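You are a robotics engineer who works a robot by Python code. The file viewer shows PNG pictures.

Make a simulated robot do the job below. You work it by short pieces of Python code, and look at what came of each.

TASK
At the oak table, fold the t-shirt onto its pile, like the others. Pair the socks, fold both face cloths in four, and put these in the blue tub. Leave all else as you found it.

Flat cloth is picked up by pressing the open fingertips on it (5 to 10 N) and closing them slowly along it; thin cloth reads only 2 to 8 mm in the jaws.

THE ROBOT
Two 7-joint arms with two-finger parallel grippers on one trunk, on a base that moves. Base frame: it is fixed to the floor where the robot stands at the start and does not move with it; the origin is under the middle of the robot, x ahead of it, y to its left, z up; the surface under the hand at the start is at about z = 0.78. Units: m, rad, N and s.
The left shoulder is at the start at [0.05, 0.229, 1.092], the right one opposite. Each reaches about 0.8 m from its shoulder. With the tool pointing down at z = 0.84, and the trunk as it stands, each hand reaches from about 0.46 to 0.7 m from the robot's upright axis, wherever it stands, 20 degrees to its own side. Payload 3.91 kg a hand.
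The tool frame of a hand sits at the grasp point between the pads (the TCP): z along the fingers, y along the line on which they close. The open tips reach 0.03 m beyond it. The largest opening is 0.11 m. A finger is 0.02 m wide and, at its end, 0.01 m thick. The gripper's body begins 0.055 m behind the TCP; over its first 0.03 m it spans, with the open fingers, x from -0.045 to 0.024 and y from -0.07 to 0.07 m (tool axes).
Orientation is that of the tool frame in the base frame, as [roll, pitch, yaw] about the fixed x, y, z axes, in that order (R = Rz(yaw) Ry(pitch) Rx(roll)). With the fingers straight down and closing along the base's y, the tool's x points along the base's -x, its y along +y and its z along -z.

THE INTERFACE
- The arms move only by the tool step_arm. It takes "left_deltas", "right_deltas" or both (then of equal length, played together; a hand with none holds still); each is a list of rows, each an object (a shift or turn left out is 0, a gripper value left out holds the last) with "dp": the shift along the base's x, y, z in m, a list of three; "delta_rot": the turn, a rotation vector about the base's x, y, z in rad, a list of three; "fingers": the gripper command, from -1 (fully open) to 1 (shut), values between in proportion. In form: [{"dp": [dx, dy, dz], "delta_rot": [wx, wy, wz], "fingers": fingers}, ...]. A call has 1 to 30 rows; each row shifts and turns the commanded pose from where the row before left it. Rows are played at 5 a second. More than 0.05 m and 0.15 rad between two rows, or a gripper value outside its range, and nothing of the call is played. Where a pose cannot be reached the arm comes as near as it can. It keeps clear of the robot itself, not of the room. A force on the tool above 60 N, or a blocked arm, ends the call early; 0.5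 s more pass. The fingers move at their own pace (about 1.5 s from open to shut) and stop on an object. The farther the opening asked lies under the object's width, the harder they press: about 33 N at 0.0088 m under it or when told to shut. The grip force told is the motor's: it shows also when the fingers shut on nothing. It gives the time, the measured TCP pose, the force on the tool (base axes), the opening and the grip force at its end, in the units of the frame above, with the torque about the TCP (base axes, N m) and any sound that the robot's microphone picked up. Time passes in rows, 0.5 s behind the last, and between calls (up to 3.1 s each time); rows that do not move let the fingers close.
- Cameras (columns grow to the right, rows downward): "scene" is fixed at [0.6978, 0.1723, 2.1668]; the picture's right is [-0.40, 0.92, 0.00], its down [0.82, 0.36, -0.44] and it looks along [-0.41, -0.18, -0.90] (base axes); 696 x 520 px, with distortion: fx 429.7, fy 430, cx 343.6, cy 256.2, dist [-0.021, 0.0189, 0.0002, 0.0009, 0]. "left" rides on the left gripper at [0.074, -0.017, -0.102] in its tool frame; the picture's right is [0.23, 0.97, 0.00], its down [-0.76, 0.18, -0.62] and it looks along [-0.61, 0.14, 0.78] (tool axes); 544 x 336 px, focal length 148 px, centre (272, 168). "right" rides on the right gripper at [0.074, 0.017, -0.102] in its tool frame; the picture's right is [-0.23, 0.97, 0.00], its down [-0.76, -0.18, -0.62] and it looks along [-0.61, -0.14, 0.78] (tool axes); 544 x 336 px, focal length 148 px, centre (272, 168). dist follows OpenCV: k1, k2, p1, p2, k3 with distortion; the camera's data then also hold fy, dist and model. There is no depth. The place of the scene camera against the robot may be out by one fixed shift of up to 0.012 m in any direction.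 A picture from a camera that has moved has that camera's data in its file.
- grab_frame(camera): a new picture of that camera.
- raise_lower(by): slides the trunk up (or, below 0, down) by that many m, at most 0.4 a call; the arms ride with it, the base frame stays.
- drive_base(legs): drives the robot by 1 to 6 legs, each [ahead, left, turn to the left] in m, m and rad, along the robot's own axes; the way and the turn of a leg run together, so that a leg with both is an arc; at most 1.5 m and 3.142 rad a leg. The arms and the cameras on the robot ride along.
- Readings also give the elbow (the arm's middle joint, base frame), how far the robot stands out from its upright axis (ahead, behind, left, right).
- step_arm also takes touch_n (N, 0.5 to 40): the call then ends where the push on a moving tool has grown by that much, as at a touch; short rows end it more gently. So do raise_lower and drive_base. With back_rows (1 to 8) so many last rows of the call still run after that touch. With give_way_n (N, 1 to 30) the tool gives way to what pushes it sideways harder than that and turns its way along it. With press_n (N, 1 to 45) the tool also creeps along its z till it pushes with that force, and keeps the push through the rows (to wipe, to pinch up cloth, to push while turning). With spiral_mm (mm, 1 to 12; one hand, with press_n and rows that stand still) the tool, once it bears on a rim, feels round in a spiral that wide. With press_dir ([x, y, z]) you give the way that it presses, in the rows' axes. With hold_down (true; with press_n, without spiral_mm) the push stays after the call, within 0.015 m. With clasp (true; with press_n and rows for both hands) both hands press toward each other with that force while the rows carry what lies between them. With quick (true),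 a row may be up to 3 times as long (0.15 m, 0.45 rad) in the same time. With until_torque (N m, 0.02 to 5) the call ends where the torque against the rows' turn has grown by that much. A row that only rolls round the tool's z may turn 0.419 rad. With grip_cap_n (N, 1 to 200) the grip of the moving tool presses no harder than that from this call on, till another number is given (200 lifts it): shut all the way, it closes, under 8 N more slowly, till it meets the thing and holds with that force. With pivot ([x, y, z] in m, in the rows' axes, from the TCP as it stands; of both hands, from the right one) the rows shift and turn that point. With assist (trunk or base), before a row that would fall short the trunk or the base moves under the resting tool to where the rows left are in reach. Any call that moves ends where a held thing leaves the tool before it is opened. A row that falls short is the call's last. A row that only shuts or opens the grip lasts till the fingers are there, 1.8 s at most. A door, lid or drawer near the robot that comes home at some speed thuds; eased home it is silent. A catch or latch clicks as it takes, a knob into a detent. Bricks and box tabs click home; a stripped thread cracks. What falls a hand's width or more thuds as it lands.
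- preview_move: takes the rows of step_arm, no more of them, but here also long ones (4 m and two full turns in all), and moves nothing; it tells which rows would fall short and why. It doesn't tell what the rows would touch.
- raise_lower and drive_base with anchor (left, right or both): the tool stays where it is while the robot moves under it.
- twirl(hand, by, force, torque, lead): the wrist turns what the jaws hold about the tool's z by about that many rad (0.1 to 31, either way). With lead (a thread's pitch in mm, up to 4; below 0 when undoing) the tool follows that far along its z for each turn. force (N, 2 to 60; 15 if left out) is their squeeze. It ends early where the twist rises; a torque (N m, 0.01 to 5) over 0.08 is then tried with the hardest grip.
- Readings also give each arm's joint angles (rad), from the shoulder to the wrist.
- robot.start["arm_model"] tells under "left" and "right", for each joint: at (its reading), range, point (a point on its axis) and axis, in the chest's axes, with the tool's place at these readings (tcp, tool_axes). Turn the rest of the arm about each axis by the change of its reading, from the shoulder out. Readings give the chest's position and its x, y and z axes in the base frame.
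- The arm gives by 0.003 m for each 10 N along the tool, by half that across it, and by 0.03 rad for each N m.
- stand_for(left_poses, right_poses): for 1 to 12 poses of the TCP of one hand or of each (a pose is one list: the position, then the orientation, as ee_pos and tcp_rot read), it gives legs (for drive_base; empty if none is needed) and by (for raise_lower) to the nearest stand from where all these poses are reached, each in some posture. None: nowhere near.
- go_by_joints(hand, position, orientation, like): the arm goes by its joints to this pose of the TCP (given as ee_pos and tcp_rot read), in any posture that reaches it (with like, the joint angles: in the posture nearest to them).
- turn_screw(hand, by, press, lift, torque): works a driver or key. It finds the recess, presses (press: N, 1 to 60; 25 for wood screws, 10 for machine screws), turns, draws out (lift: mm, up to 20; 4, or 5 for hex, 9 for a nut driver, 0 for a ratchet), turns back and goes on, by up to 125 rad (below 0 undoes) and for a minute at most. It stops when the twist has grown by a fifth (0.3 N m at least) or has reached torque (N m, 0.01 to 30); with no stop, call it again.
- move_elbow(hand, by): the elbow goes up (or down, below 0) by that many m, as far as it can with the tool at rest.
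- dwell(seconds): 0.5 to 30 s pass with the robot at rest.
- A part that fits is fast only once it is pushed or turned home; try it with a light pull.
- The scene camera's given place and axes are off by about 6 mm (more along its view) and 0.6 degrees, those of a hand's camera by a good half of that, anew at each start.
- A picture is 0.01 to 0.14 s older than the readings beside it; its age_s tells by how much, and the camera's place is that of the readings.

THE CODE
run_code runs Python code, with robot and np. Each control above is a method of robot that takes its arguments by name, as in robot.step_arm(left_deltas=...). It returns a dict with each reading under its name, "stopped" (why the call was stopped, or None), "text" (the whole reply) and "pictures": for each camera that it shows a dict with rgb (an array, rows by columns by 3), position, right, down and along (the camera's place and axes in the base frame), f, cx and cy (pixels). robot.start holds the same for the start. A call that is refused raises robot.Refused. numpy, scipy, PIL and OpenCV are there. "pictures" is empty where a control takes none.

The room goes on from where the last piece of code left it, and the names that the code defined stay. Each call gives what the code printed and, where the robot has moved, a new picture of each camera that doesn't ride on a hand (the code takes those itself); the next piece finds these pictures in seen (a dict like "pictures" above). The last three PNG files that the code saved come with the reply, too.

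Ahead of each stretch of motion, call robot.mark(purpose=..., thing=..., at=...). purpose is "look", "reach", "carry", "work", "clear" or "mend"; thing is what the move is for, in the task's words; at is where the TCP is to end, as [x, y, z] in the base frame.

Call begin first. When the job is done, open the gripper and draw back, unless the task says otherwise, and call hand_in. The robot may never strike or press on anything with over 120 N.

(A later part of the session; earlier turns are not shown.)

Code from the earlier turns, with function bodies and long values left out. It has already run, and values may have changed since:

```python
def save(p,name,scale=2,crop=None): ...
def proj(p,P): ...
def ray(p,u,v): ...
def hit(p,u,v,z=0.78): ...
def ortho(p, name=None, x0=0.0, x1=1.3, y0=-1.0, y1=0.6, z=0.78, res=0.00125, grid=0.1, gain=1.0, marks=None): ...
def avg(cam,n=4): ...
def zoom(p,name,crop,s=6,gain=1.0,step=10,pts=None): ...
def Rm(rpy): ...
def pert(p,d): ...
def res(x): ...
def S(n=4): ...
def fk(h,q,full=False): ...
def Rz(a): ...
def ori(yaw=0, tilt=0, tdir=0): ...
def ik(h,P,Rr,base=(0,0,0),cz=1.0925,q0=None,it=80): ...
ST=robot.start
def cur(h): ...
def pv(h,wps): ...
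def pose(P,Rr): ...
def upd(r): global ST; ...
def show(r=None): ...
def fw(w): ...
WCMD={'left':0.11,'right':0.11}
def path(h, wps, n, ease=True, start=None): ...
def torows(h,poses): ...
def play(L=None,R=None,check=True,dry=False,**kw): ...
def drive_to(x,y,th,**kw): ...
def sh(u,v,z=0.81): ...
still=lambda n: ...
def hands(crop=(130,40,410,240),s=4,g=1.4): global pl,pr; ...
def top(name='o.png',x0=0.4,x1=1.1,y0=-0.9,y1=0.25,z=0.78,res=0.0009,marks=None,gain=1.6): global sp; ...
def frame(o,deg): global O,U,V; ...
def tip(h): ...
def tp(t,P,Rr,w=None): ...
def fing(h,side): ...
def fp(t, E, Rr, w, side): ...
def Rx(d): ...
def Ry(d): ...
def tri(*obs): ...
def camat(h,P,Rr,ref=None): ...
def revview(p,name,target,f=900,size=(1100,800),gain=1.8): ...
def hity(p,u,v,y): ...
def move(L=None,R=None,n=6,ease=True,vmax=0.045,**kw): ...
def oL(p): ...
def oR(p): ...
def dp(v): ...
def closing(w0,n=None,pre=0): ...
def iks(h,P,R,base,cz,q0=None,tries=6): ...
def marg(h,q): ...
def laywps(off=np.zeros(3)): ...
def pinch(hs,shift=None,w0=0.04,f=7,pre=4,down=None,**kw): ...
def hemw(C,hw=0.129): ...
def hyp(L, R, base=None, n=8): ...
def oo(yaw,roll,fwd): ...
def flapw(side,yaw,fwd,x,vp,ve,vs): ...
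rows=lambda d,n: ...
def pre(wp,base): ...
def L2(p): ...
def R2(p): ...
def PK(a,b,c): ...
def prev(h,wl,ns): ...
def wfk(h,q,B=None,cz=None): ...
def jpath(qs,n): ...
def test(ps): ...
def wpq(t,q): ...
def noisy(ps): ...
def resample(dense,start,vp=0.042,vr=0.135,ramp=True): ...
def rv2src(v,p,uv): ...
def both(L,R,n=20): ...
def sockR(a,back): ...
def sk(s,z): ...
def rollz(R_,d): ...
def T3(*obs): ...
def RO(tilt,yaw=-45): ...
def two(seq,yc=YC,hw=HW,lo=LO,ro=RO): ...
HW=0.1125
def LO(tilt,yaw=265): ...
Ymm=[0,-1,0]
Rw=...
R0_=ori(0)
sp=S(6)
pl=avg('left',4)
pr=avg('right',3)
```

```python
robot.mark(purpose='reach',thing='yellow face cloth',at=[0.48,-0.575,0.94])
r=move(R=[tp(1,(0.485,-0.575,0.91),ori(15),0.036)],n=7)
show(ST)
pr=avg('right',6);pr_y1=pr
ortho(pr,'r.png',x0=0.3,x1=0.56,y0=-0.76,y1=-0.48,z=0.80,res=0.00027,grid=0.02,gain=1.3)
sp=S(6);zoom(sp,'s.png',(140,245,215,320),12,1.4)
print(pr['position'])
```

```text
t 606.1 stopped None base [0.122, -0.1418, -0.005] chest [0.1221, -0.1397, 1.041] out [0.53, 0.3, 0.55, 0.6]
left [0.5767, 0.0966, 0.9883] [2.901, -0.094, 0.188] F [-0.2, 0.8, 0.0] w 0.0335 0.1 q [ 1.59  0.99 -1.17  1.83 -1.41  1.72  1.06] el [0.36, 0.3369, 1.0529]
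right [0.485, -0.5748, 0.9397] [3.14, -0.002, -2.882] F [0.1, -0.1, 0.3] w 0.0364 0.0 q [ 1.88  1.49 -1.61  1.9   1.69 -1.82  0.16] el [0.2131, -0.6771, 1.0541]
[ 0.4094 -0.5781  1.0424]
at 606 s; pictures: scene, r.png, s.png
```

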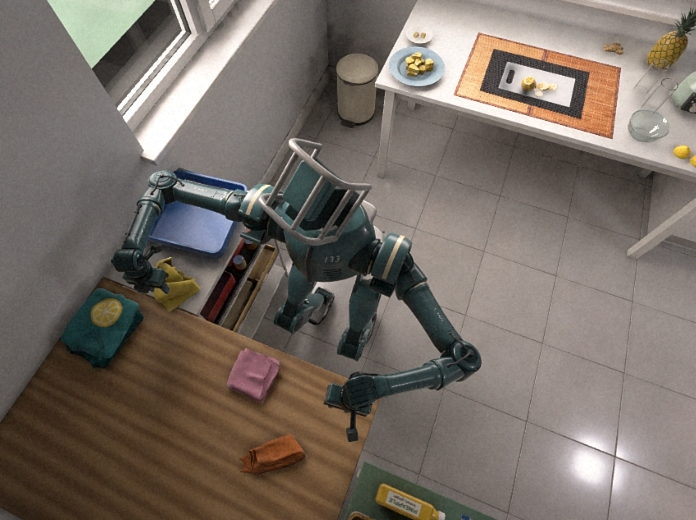

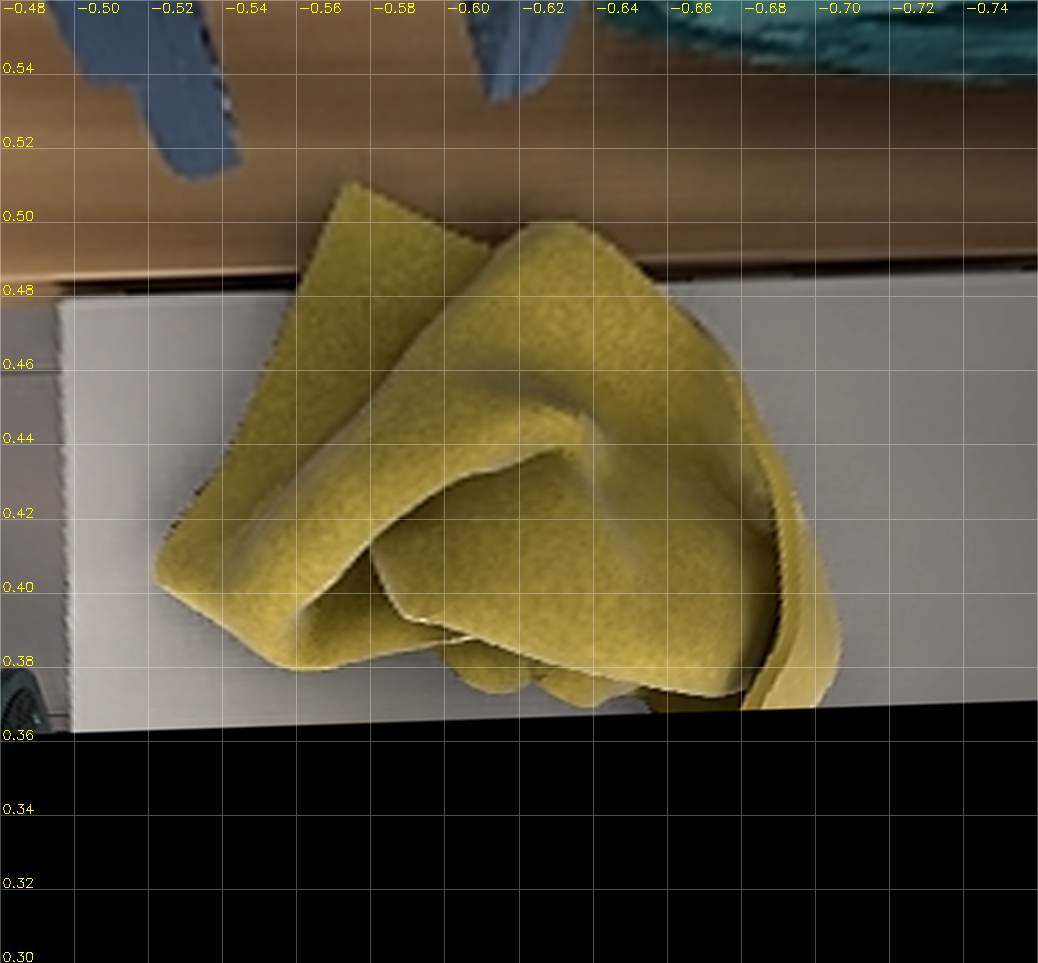

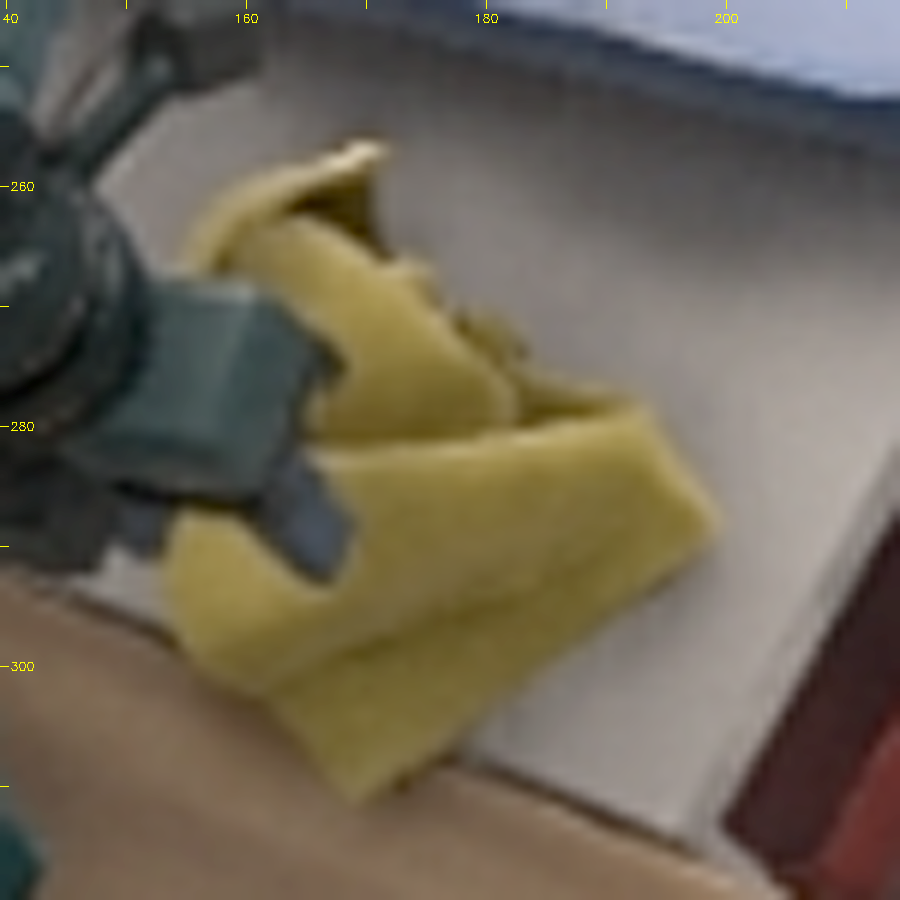

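```python
for z in (0.79,0.81,0.83): print(z,np.round(hit(sp,171.5,257,z),3),np.round(hit(sp,170,263,z),3))
YY=-0.45
def chk(base,yl=250,yr=-45):
    Rw=[tp(0,(0.5,-0.6,0.92),ori(0)),tp(0,(0.35,-0.66,0.81),ori(-30)),tp(0,(0.45,-0.6,0.95),ori(-30)),tp(0,(0.53,YY-HW,1.04),ori(yr,15,0)),tp(0,(0.62,YY-HW,0.93),ori(yr,22,0)),tp(0,(0.765,YY-HW,0.84),ori(yr,32,0)),tp(0,(0.546,YY-HW,0.80),ori(yr,32,0)),tp(0,(0.588,-0.57,0.787),ori(0)),tp(0,(0.584,-0.35,0.808),ori(0,30,-90))]
    Lw=[tp(0,(0.6,-0.2,0.92),ori(150)),tp(0,(0.51,-0.575,0.787),ori(110,30,-70)),tp(0,(0.55,-0.45,0.95),ori(130,20,-70)),tp(0,(0.53,YY+HW,1.04),ori(yl,15,-45)),tp(0,(0.62,YY+HW,0.93),ori(yl,15,-30)),tp(0,(0.765,YY+HW,0.84),ori(yl,20,-30)),tp(0,(0.546,YY+HW,0.80),ori(yl,32,-20)),tp(0,(0.6,-0.1,0.92),ori(yl)),tp(0,(0.6,0.0,0.95),ori(yl))]
    return hyp(Lw,Rw,base)
for base in ((0.15,-0.15,-0.4),(0.15,-0.15,-0.6),(0.19,-0.15,-0.6),(0.19,-0.15,-0.78),(0.12,-0.15,-0.5)):
    print(base,chk(base,135)[:420])
```

```text
0.79 [ 0.343 -0.679  0.79 ] [ 0.365 -0.67   0.79 ]
0.81 [ 0.348 -0.666  0.81 ] [ 0.37  -0.658  0.81 ]
0.83 [ 0.353 -0.654  0.83 ] [ 0.375 -0.645  0.83 ]
(0.15, -0.15, -0.4) every row is in reach
(0.15, -0.15, -0.6) right hand would fall short: row 6 (row 6: the arm is stretched; short by 0.01 m and 0.017 rad; another posture of the arm reaches the last pose; with assist the robot looks for a place from which the rows are in reach)
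(0.19, -0.15, -0.6) every row is in reach
(0.19, -0.15, -0.78) left hand would fall short: row 8 (row 8: joint 4 at its end (1 is at the shoulder); short by 0.157 m and 0.314 rad; another posture of the arm reaches the last pose; with assist the robot looks for a place from which the rows are in reach)
right hand would fall short: row 6 (row 6: the arm is stretched; short by 0.016 m and 0.017 rad; another posture of the arm reaches the last pose; with assist the robot looks for 
(0.12, -0.15, -0.5) right hand would fall short: row 6 (row 6: the arm is stretched; short by 0.019 m and 0.017 rad; another posture of the arm reaches the last pose; with assist the robot looks for a place from which the rows are in reach)
at 606 s; pictures: scene
```

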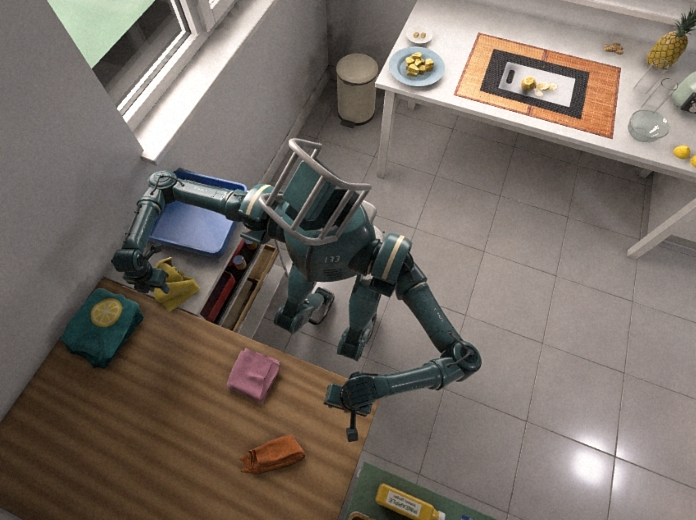

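```python
robot.mark(purpose='reach',thing='yellow face cloth',at=[0.32,-0.69,0.94])
r=drive_to(0.16,-0.15,-0.42);show(ST)
pr=avg('right',6);pr_y2=pr
vr=revview(pr,'r.png',(0.39,-0.65,0.80),f=1200,size=(1100,800),gain=1.3)
sp=S(6);zoom(sp,'s.png',(140,245,215,320),12,1.4)
print(pr['position'])
```

```text
t 607.9 stopped None base [0.1619, -0.1488, -0.412] chest [0.1612, -0.1479, 1.0411] out [0.53, 0.3, 0.55, 0.6]
left [0.672, -0.1093, 0.9885] [2.901, -0.094, -0.217] F [0.2, 0.8, 0.0] w 0.0335 0.0 q [ 1.59  0.99 -1.17  1.83 -1.41  1.72  1.06] el [0.567, 0.197, 1.0529]
right [0.3244, -0.6906, 0.9398] [3.14, -0.001, 2.999] F [-0.1, -0.2, 0.4] w 0.0364 0.2 q [ 1.88  1.49 -1.61  1.9   1.69 -1.82  0.17] el [0.0342, -0.677, 1.054]
[ 0.254  -0.6639  1.0424]
at 608 s; pictures: scene, r.png, s.png
```

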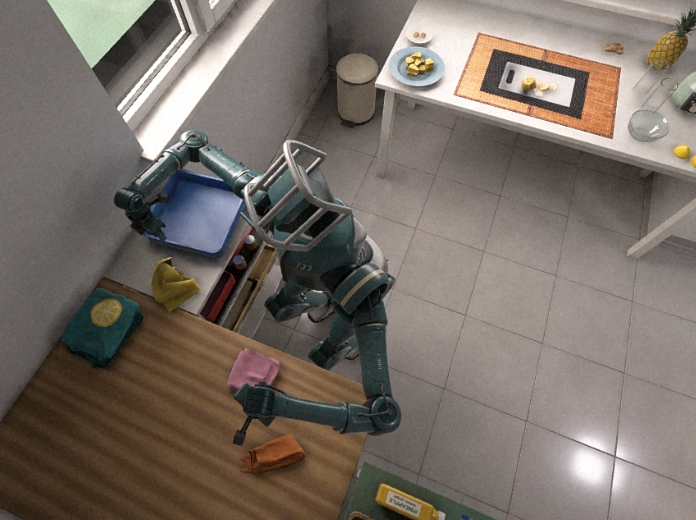

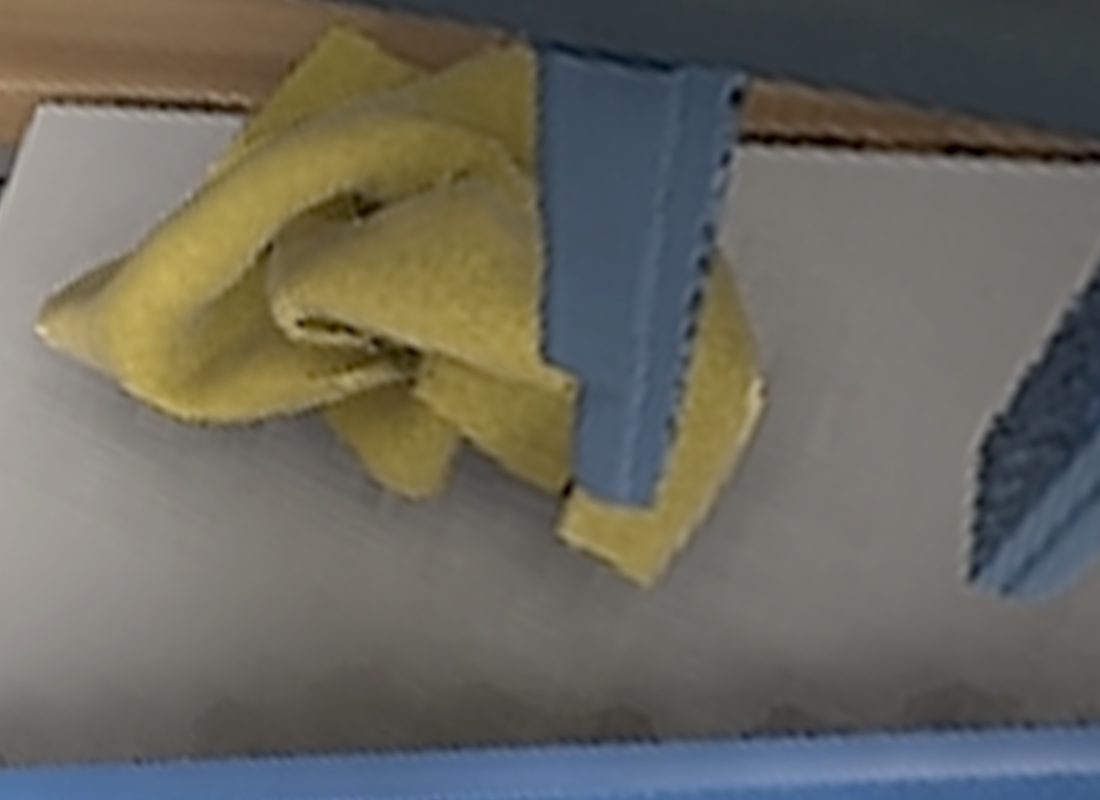

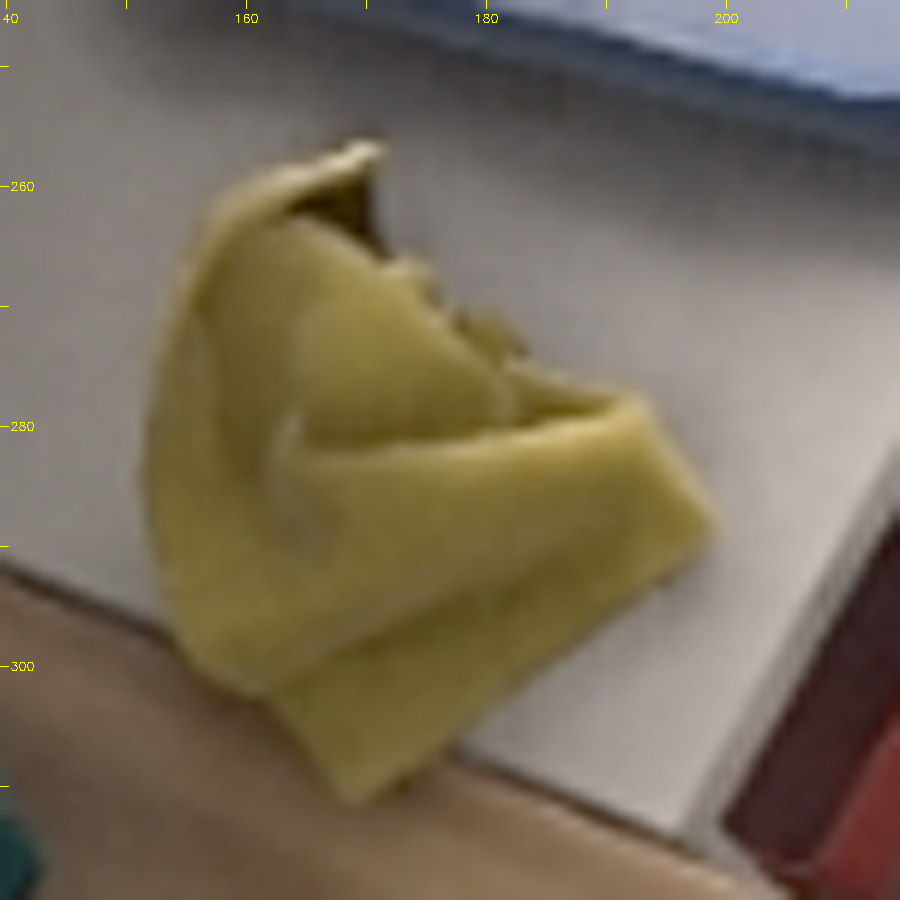

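```python
for a,b in (((557,537),(171.5,257)),((648,585),(171.5,257)),((648,585),(169.5,257)),((648,585),(170,260)),((765,395),(157,263)),((420,497),(182,272)),((38,328),(199,288)),((340,28),(169,311.5))):
    print(a,b,tri((pr,rv2src(vr,pr,a)),(sp,b)))
for a in ((648,585),(765,395)): print(hit(pr,*rv2src(vr,pr,a),0.785))
zoom(pr,'r.png',(255,100,345,190),11,1.3)
v1=revview(pr_y1,'r1.png',(0.39,-0.67,0.80),f=1800,size=(900,700),gain=1.5)
```

```text
(557, 537) (171.5, 257) (array([ 0.3494, -0.6575,  0.8205]), [0.0026, 0.0026])
(648, 585) (171.5, 257) (array([ 0.3463, -0.6743,  0.7991]), [0.0016, 0.0016])
(648, 585) (169.5, 257) (array([ 0.3479, -0.6766,  0.8012]), [0.0017, 0.0017])
(648, 585) (170, 260) (array([ 0.3534, -0.6773,  0.7866]), [0.0017, 0.0017])
(765, 395) (157, 263) (array([ 0.3893, -0.698 ,  0.8125]), [0.0003, 0.0003])
(420, 497) (182, 272) (array([ 0.3738, -0.6196,  0.7746]), [0.0001, 0.0001])
(38, 328) (199, 288) (array([ 0.4036, -0.5213,  0.791 ]), [0.0012, 0.0012])
(340, 28) (169, 311.5) (array([ 0.5184, -0.5732,  0.7846]), [0.0009, 0.0009])
[ 0.35281609 -0.67612729  0.785     ]
[ 0.40523417 -0.70180525  0.785     ]
at 608 s; pictures: r.png, r1.png
```

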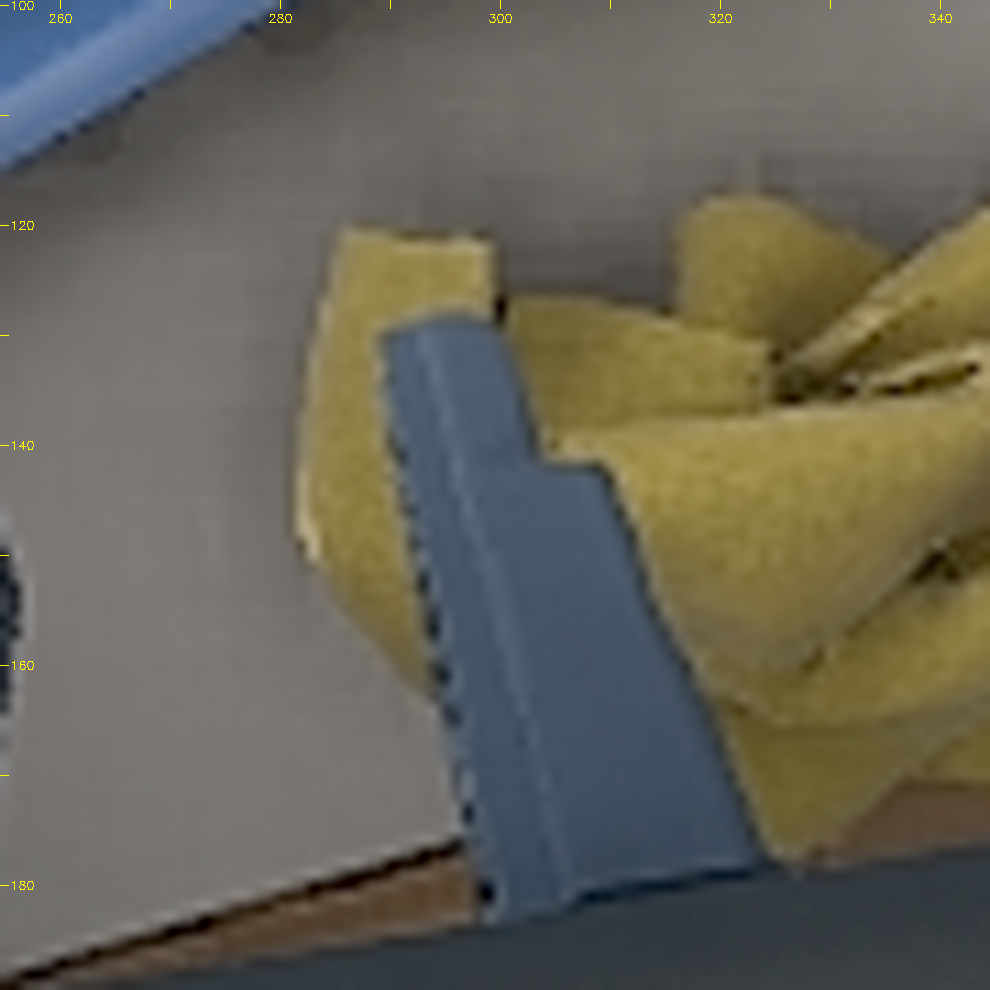

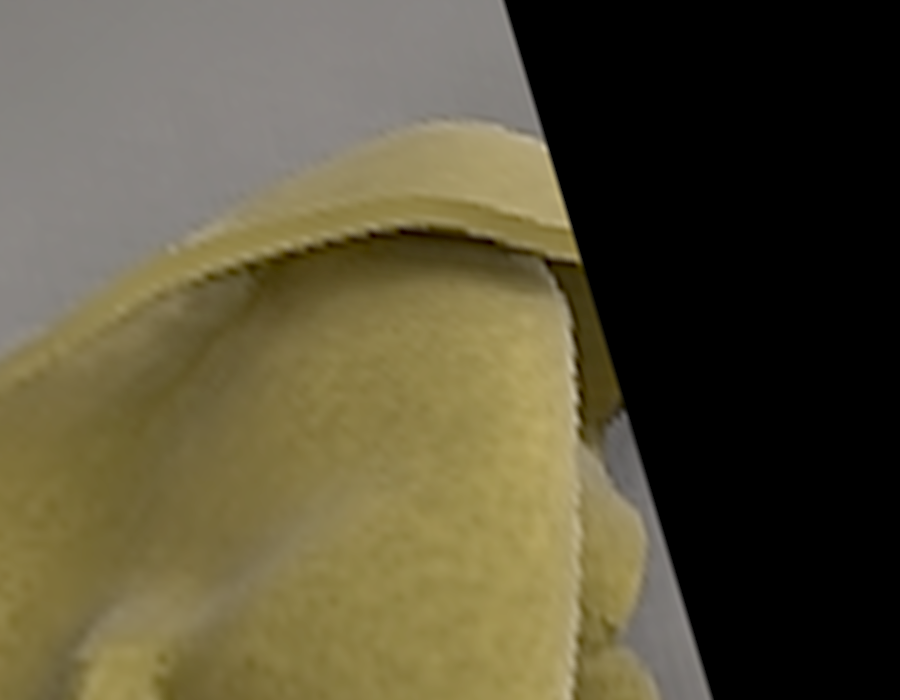

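```python
RY=ori(-25,10,155);LY=ori(112,28,-68)
dY=np.array([np.cos(np.radians(202)),np.sin(np.radians(202)),0]);fY=np.array([np.cos(np.radians(-68)),np.sin(np.radians(-68)),0])
Y1=np.array([0.518,-0.573,0]);gl=Y1+0.008*dY+0.006*fY
gr=np.array([0.352,-0.669,0])
Lw=[tp(0,(0.6,-0.35,0.92),ori(140,20,-60)),tp(0,gl+[0,0,0.79],LY),tp(0,(0.53,-0.47,0.93),ori(125,20,-60)),tp(0,(0.53,YY+HW,1.04),ori(135,15,-45)),tp(0,(0.765,YY+HW,0.84),ori(135,20,-20)),tp(0,(0.65,YY+HW,0.87),ori(90,22,-10)),tp(0,(0.546,YY+HW,0.80),ori(45,32,0))]
Rw=[tp(0,gr+[0,0,0.86],RY),tp(0,gr+[0,0,0.803],RY),tp(0,(0.43,-0.63,0.93),ori(30,10,0)),tp(0,(0.53,YY-HW,1.04),ori(95,15,0)),tp(0,(0.765,YY-HW,0.84),ori(92,30,0)),tp(0,(0.65,YY-HW,0.87),ori(90,28,0)),tp(0,(0.546,YY-HW,0.80),ori(90,32,0))]
print(hyp(Lw,Rw))
Lw=[tp(0.5,(0.61,-0.36,0.92),ori(140,20,-60),0.034),tp(1,gl+[0,0,0.825],LY,0.034)]
Rw=[tp(0.5,(0.345,-0.675,0.90),ori(-18,6,155),0.032),tp(1,gr+[0,0,0.845],RY,0.032)]
robot.mark(purpose='reach',thing='yellow face cloth',at=[0.505,-0.565,0.85])
r=move(L=Lw,R=Rw,n=13);show(ST)
pl=avg('left',4);pr=avg('right',4)
ortho(pl,'l.png',x0=0.42,x1=0.58,y0=-0.66,y1=-0.48,z=0.785,res=0.0002,grid=0.01,gain=1.4)
zoom(pr,'r.png',(215,85,335,185),9,1.3,pts=[(0.3494,-0.6575,0.8205),(0.3463,-0.6743,0.799)])
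```

```text
every row is in reach
t 611.6 stopped None base [0.162, -0.1488, -0.412] chest [0.1613, -0.1478, 1.0412] out [0.53, 0.3, 0.3, 0.58]
left [0.5074, -0.5684, 0.8507] [3.14, -0.485, -1.183] F [0.2, 1.0, -0.1] w 0.0335 0.0 q [ 1.48 -0.36 -1.52  0.98 -1.96  1.18  0.61] el [0.5059, -0.1871, 1.0152]
right [0.3568, -0.6708, 0.8741] [-3.136, -0.176, 2.707] F [-0.1, -0.5, 0.4] w 0.0323 0.0 q [ 1.72  1.32 -1.68  1.8   1.7  -1.75  0.52] el [0.0868, -0.687, 1.0529]
at 612 s; pictures: scene, l.png, r.png
```

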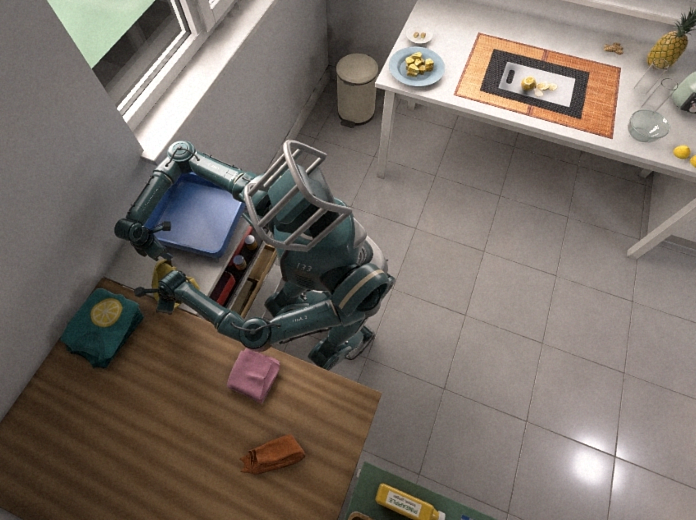

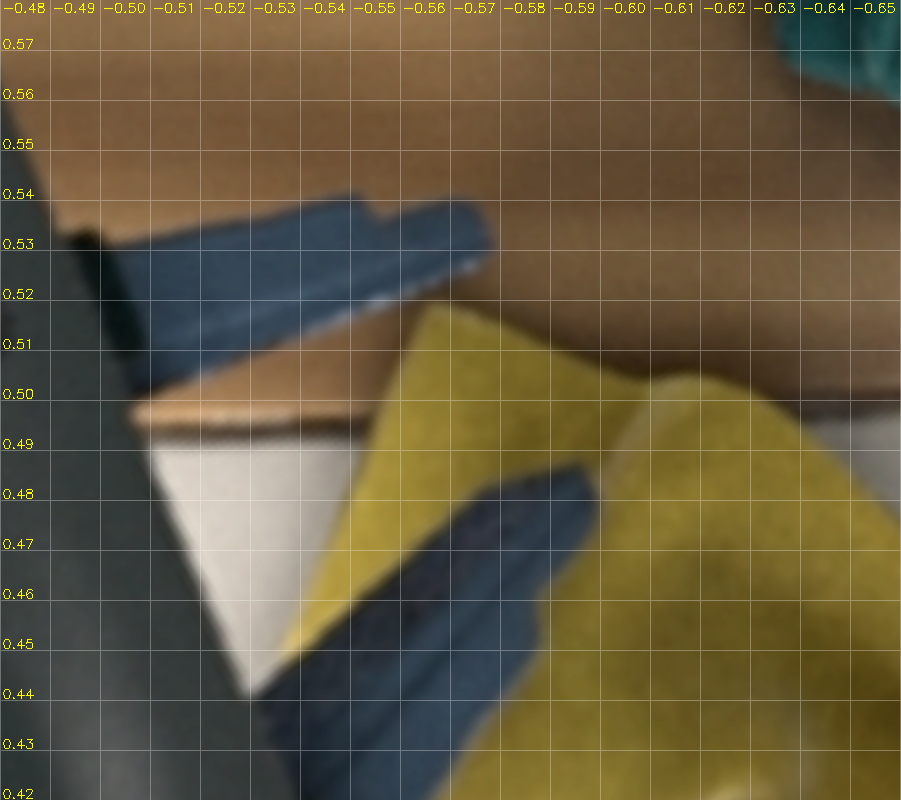

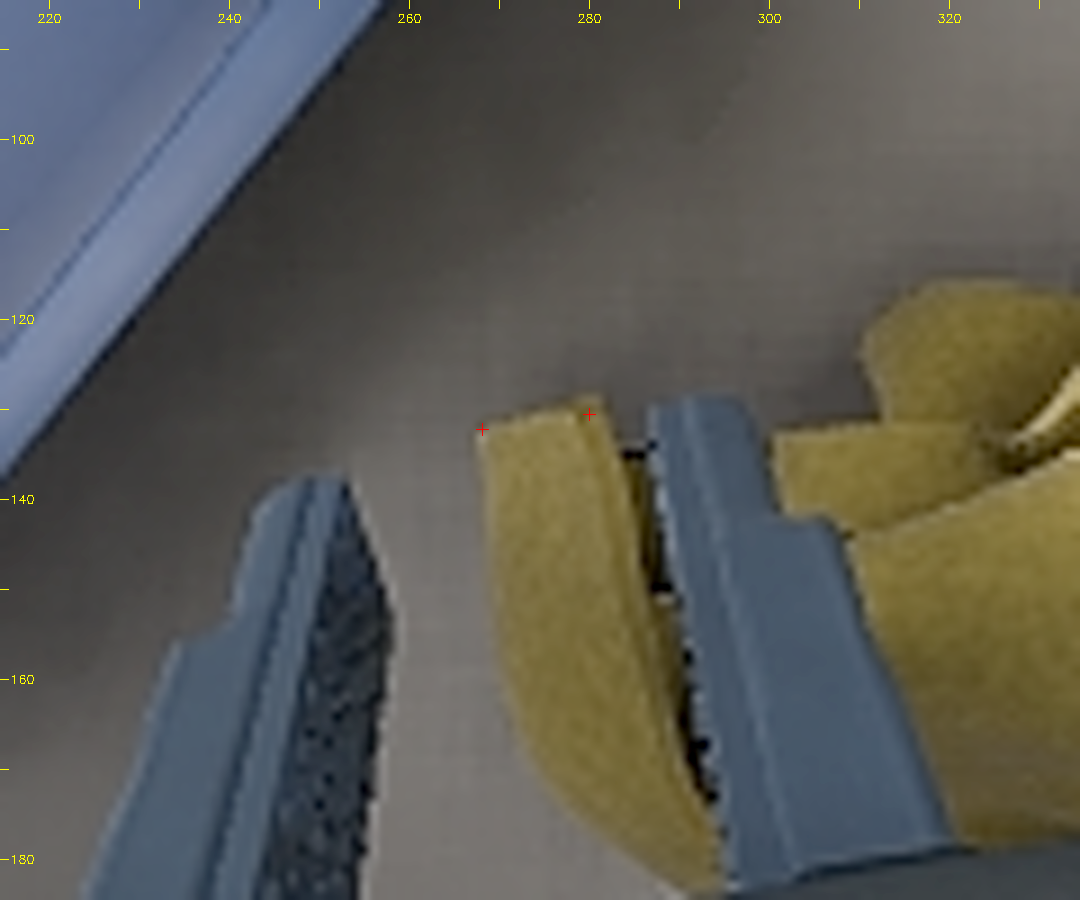

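```python
Y1=np.array([0.519,-0.566,0]);gl=Y1+0.0055*dY+0.008*fY
gr=np.array([0.355,-0.667,0])
r=move(L=[tp(1,gl+[0,0,0.791],LY,0.032)],R=[tp(1,gr+[0,0,0.803],RY,0.032)],n=4)
pr=avg('right',2);zoom(pr,'r0.png',(215,85,335,185),8,1.3)
r=upd(robot.step_arm(right_deltas=closing(0.032,n=3)));WCMD['right']=0
r=pinch(['left'],shift=dY*0.014,w0=0.032,f=7,pre=3,press_dir=[0,0,-1])
show(ST);print(tip('left'))
hands(crop=(200,80,350,200),s=7)
```

```text
t 621.5 stopped None base [0.162, -0.1489, -0.412] chest [0.1609, -0.1475, 1.0411] out [0.52, 0.3, 0.3, 0.58]
left [0.4979, -0.5679, 0.8137] [-3.14, -0.497, -1.192] F [-0.1, 0.8, 6.8] w 0.0024 32.8 q [ 1.41 -0.36 -1.58  1.   -2.02  1.12  0.65] el [0.5041, -0.1859, 0.996]
right [0.3593, -0.6693, 0.8329] [3.138, -0.176, 2.702] F [-0.4, -0.1, 0.4] w 0.0034 11.5 q [ 1.63  1.31 -1.71  1.8   1.66 -1.64  0.52] el [0.0901, -0.6869, 1.044]
[ 0.50323394 -0.58117205  0.78732953]
at 622 s; pictures: scene, r0.png, l.png, r.png
```

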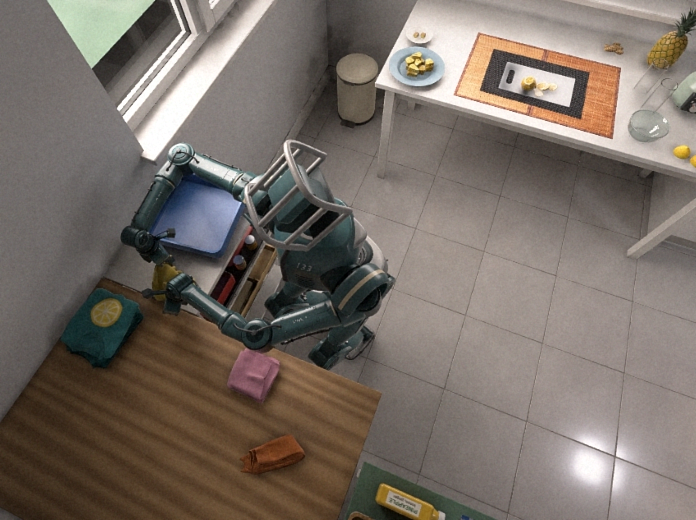

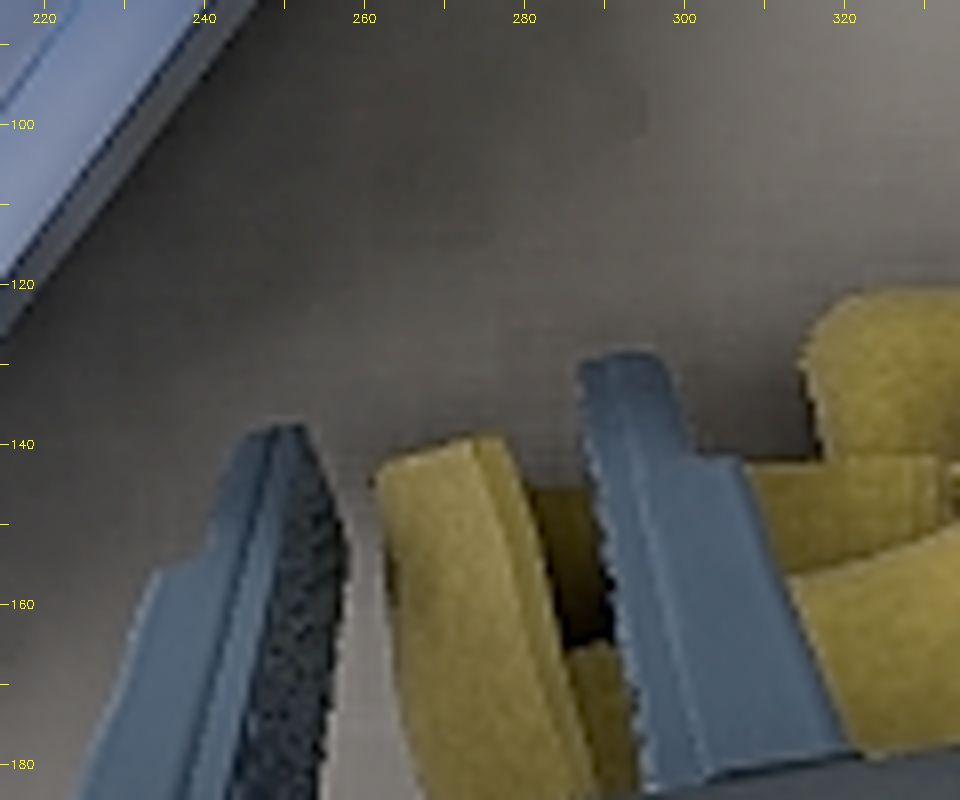

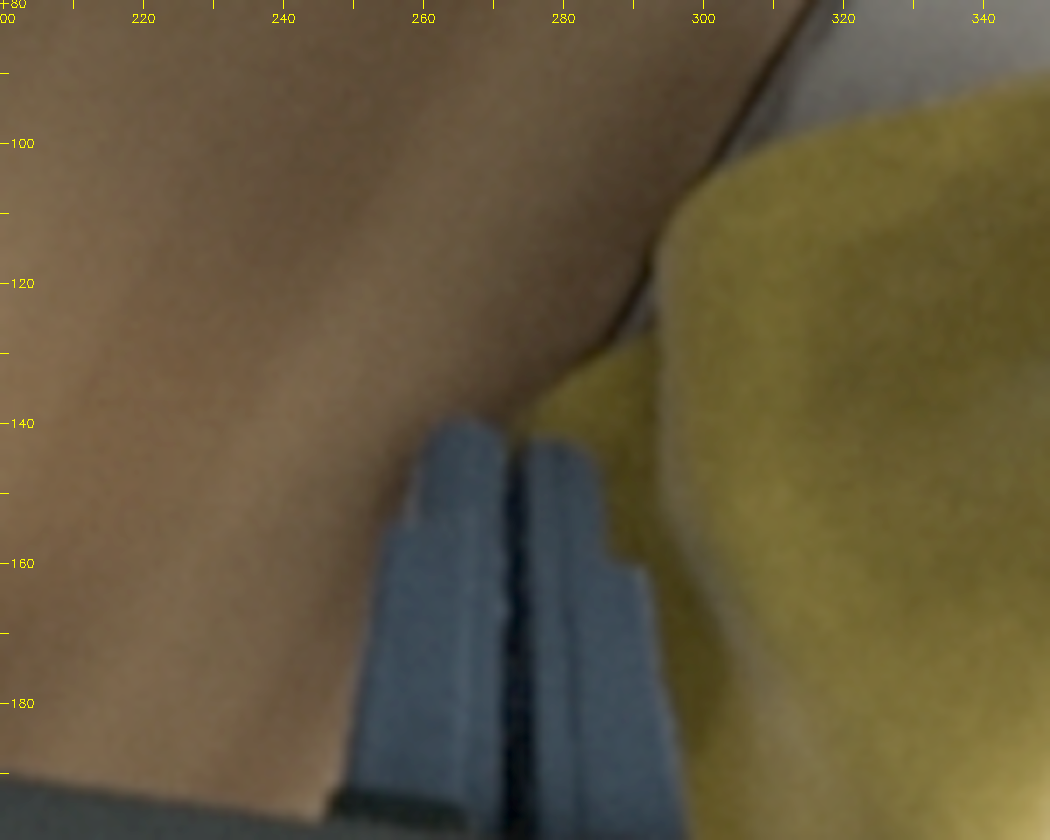

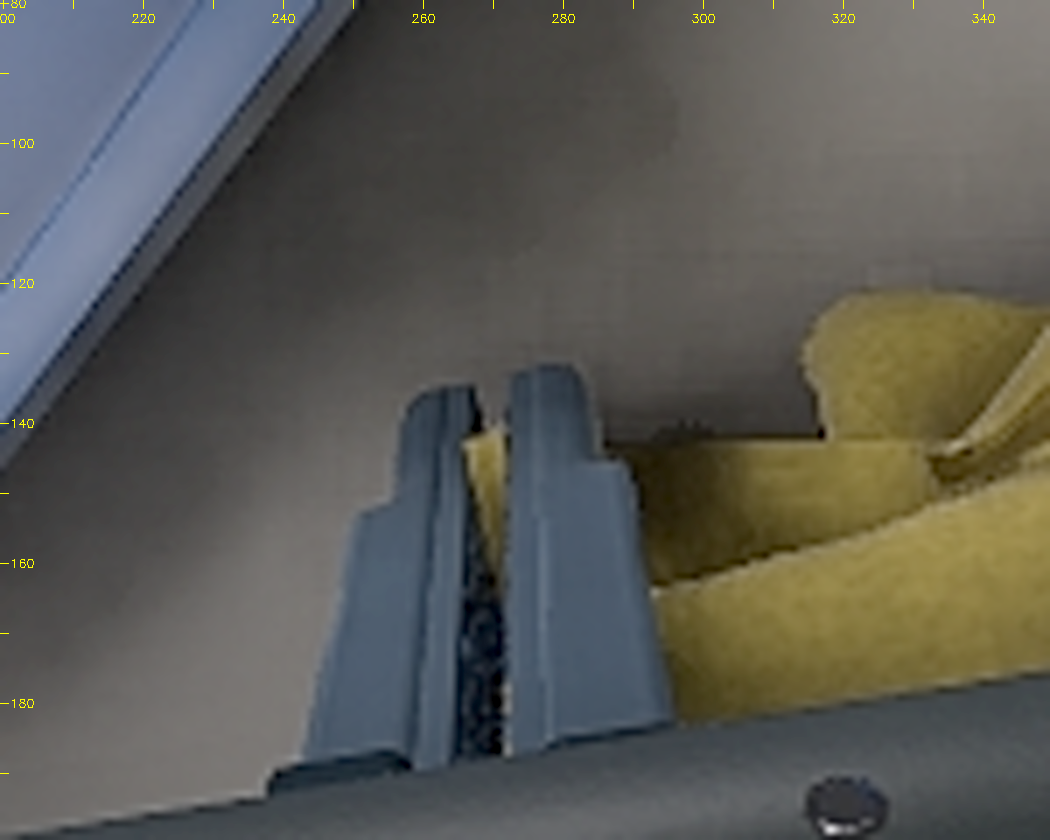

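```python
robot.mark(purpose='carry',thing='yellow face cloth',at=[0.5,-0.53,1.03])
Lw=[tp(0.4,(0.505,-0.555,0.87),ori(115,26,-66)),tp(1,(0.52,-0.445,1.01),ori(128,20,-55))]
Rw=[tp(0.4,(0.375,-0.67,0.89),ori(0,5,155)),tp(1,(0.46,-0.635,1.01),ori(60,10,0))]
r=move(L=Lw,R=Rw,n=11);show(ST)
sp=S(4);zoom(sp,'s.png',(60,200,260,360),6,1.4)
pl=avg('left',2);pr=avg('right',2)
zoom(pl,'l.png',(0,0,544,260),2,1.3);zoom(pr,'r.png',(0,0,544,260),2,1.3)
```

```text
t 626.1 stopped None base [0.162, -0.1489, -0.412] chest [0.1613, -0.1478, 1.0413] out [0.51, 0.3, 0.3, 0.56]
left [0.5146, -0.4355, 1.0347] [3.124, -0.346, -0.902] F [0.2, 0.7, -0.1] w 0.0024 32.9 q [ 1.79 -0.06 -1.26  1.4  -1.68  1.69  0.96] el [0.5581, -0.1111, 1.1137]
right [0.4538, -0.6352, 1.0392] [-2.993, 0.089, -2.087] F [-0.3, -0.3, 0.0] w 0.0034 10.1 q [ 1.95  1.08 -1.47  1.66  1.77 -1.81 -0.82] el [0.1508, -0.6799, 1.103]
at 628 s; pictures: scene, s.png, l.png, r.png
```

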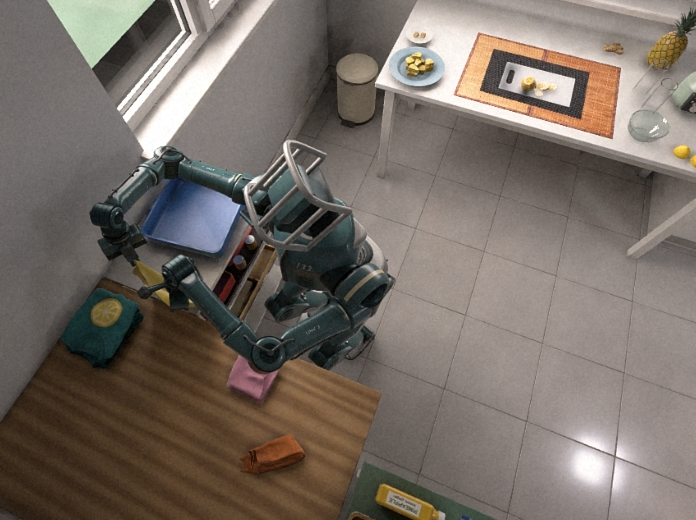

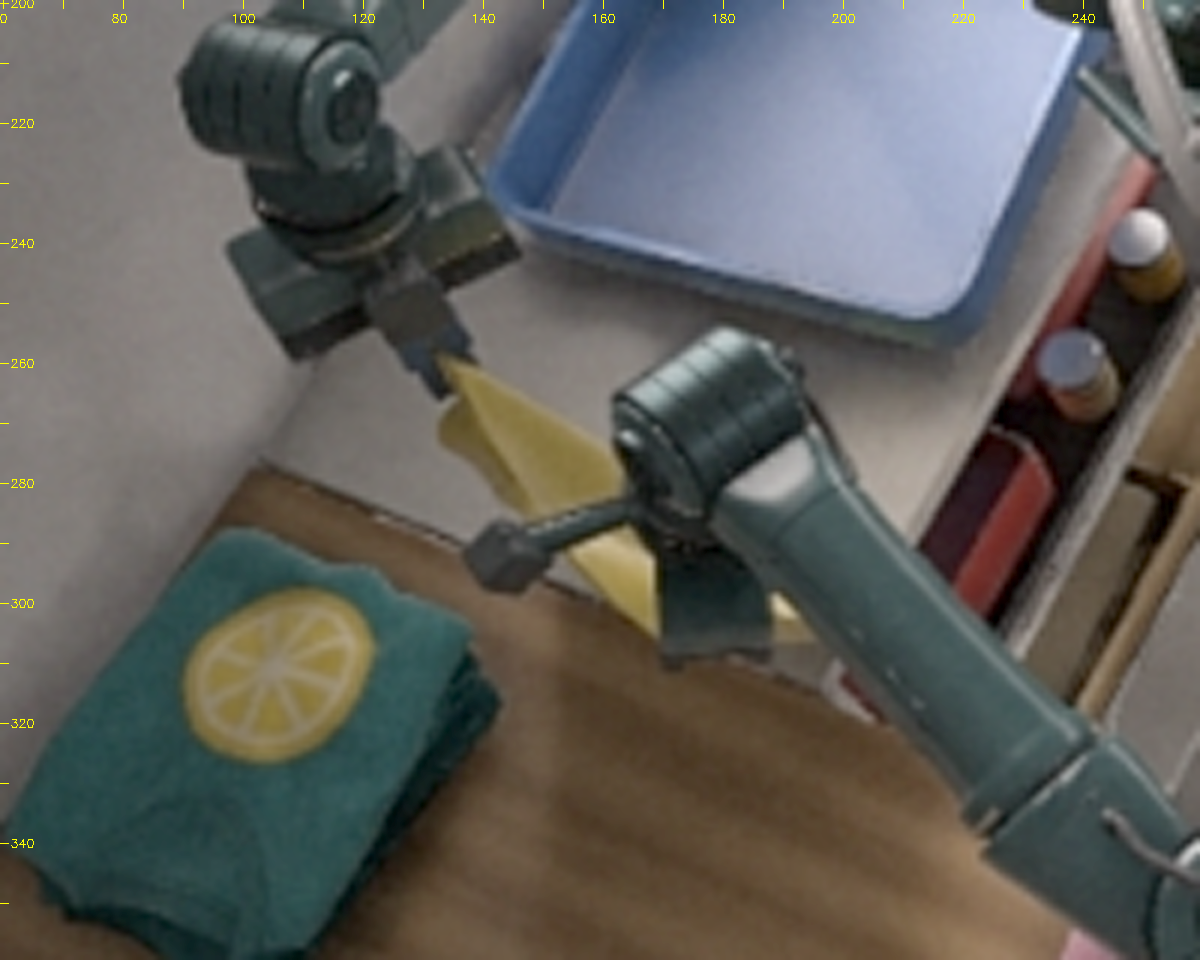

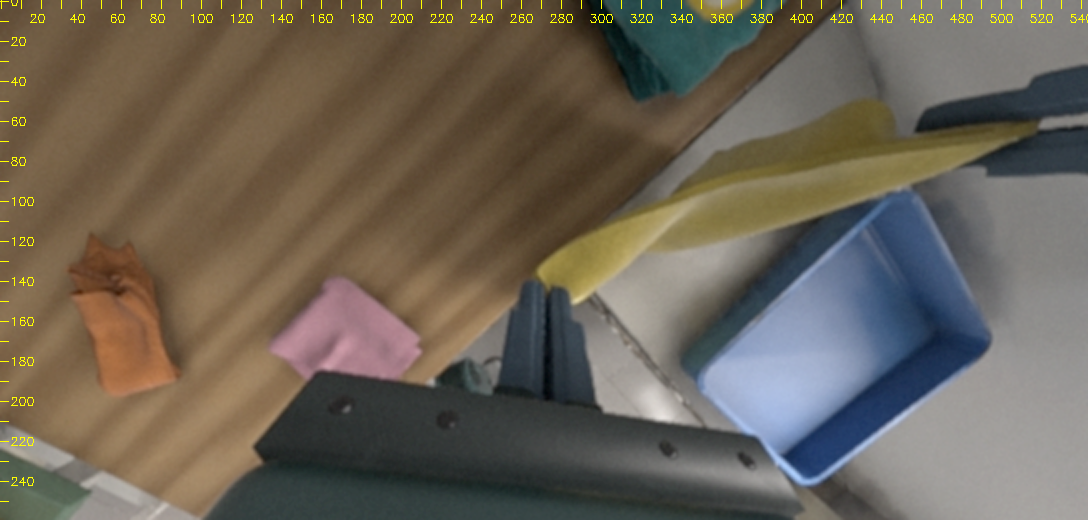

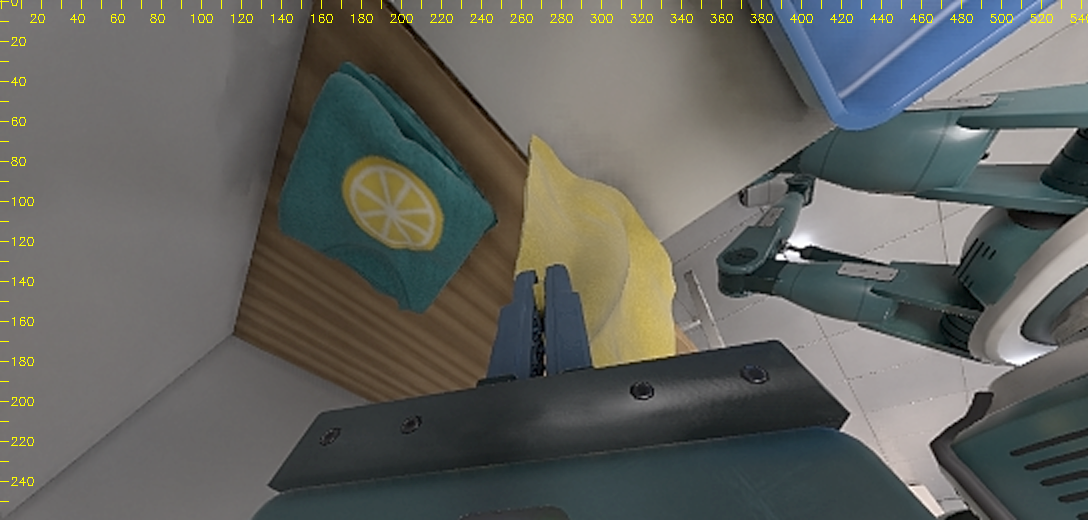

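```python
HW=0.114;YY=-0.455
Lw=[tp(1,(0.515,YY+HW,1.04),ori(135,12,-45))]
Rw=[tp(1,(0.515,YY-HW,1.04),ori(90,10,0))]
r=move(L=Lw,R=Rw,n=6);show(ST)
sp=S(4);zoom(sp,'s.png',(90,230,260,370),7,1.4)
pl=avg('left',2);pr=avg('right',2)
zoom(pl,'l.png',(180,0,544,220),3,1.3);zoom(pr,'r.png',(160,0,400,220),4,1.3)
```

```text
t 629.2 stopped None base [0.162, -0.1489, -0.412] chest [0.1613, -0.1479, 1.0402] out [0.54, 0.3, 0.32, 0.51]
left [0.5099, -0.3371, 1.0695] [3.142, -0.209, -0.787] F [0.3, 0.1, 0.1] w 0.0024 32.9 q [ 1.98  0.18 -1.33  1.61 -1.34  1.76  1.12] el [0.571, -0.0361, 1.166]
right [0.5105, -0.5685, 1.0694] [-2.965, -0.005, -1.569] F [-0.4, 0.0, -0.1] w 0.0034 10.9 q [ 1.96  0.83 -1.43  1.56  1.78 -1.83 -1.19] el [0.2199, -0.657, 1.128]
at 631 s; pictures: scene, s.png, l.png, r.png
```

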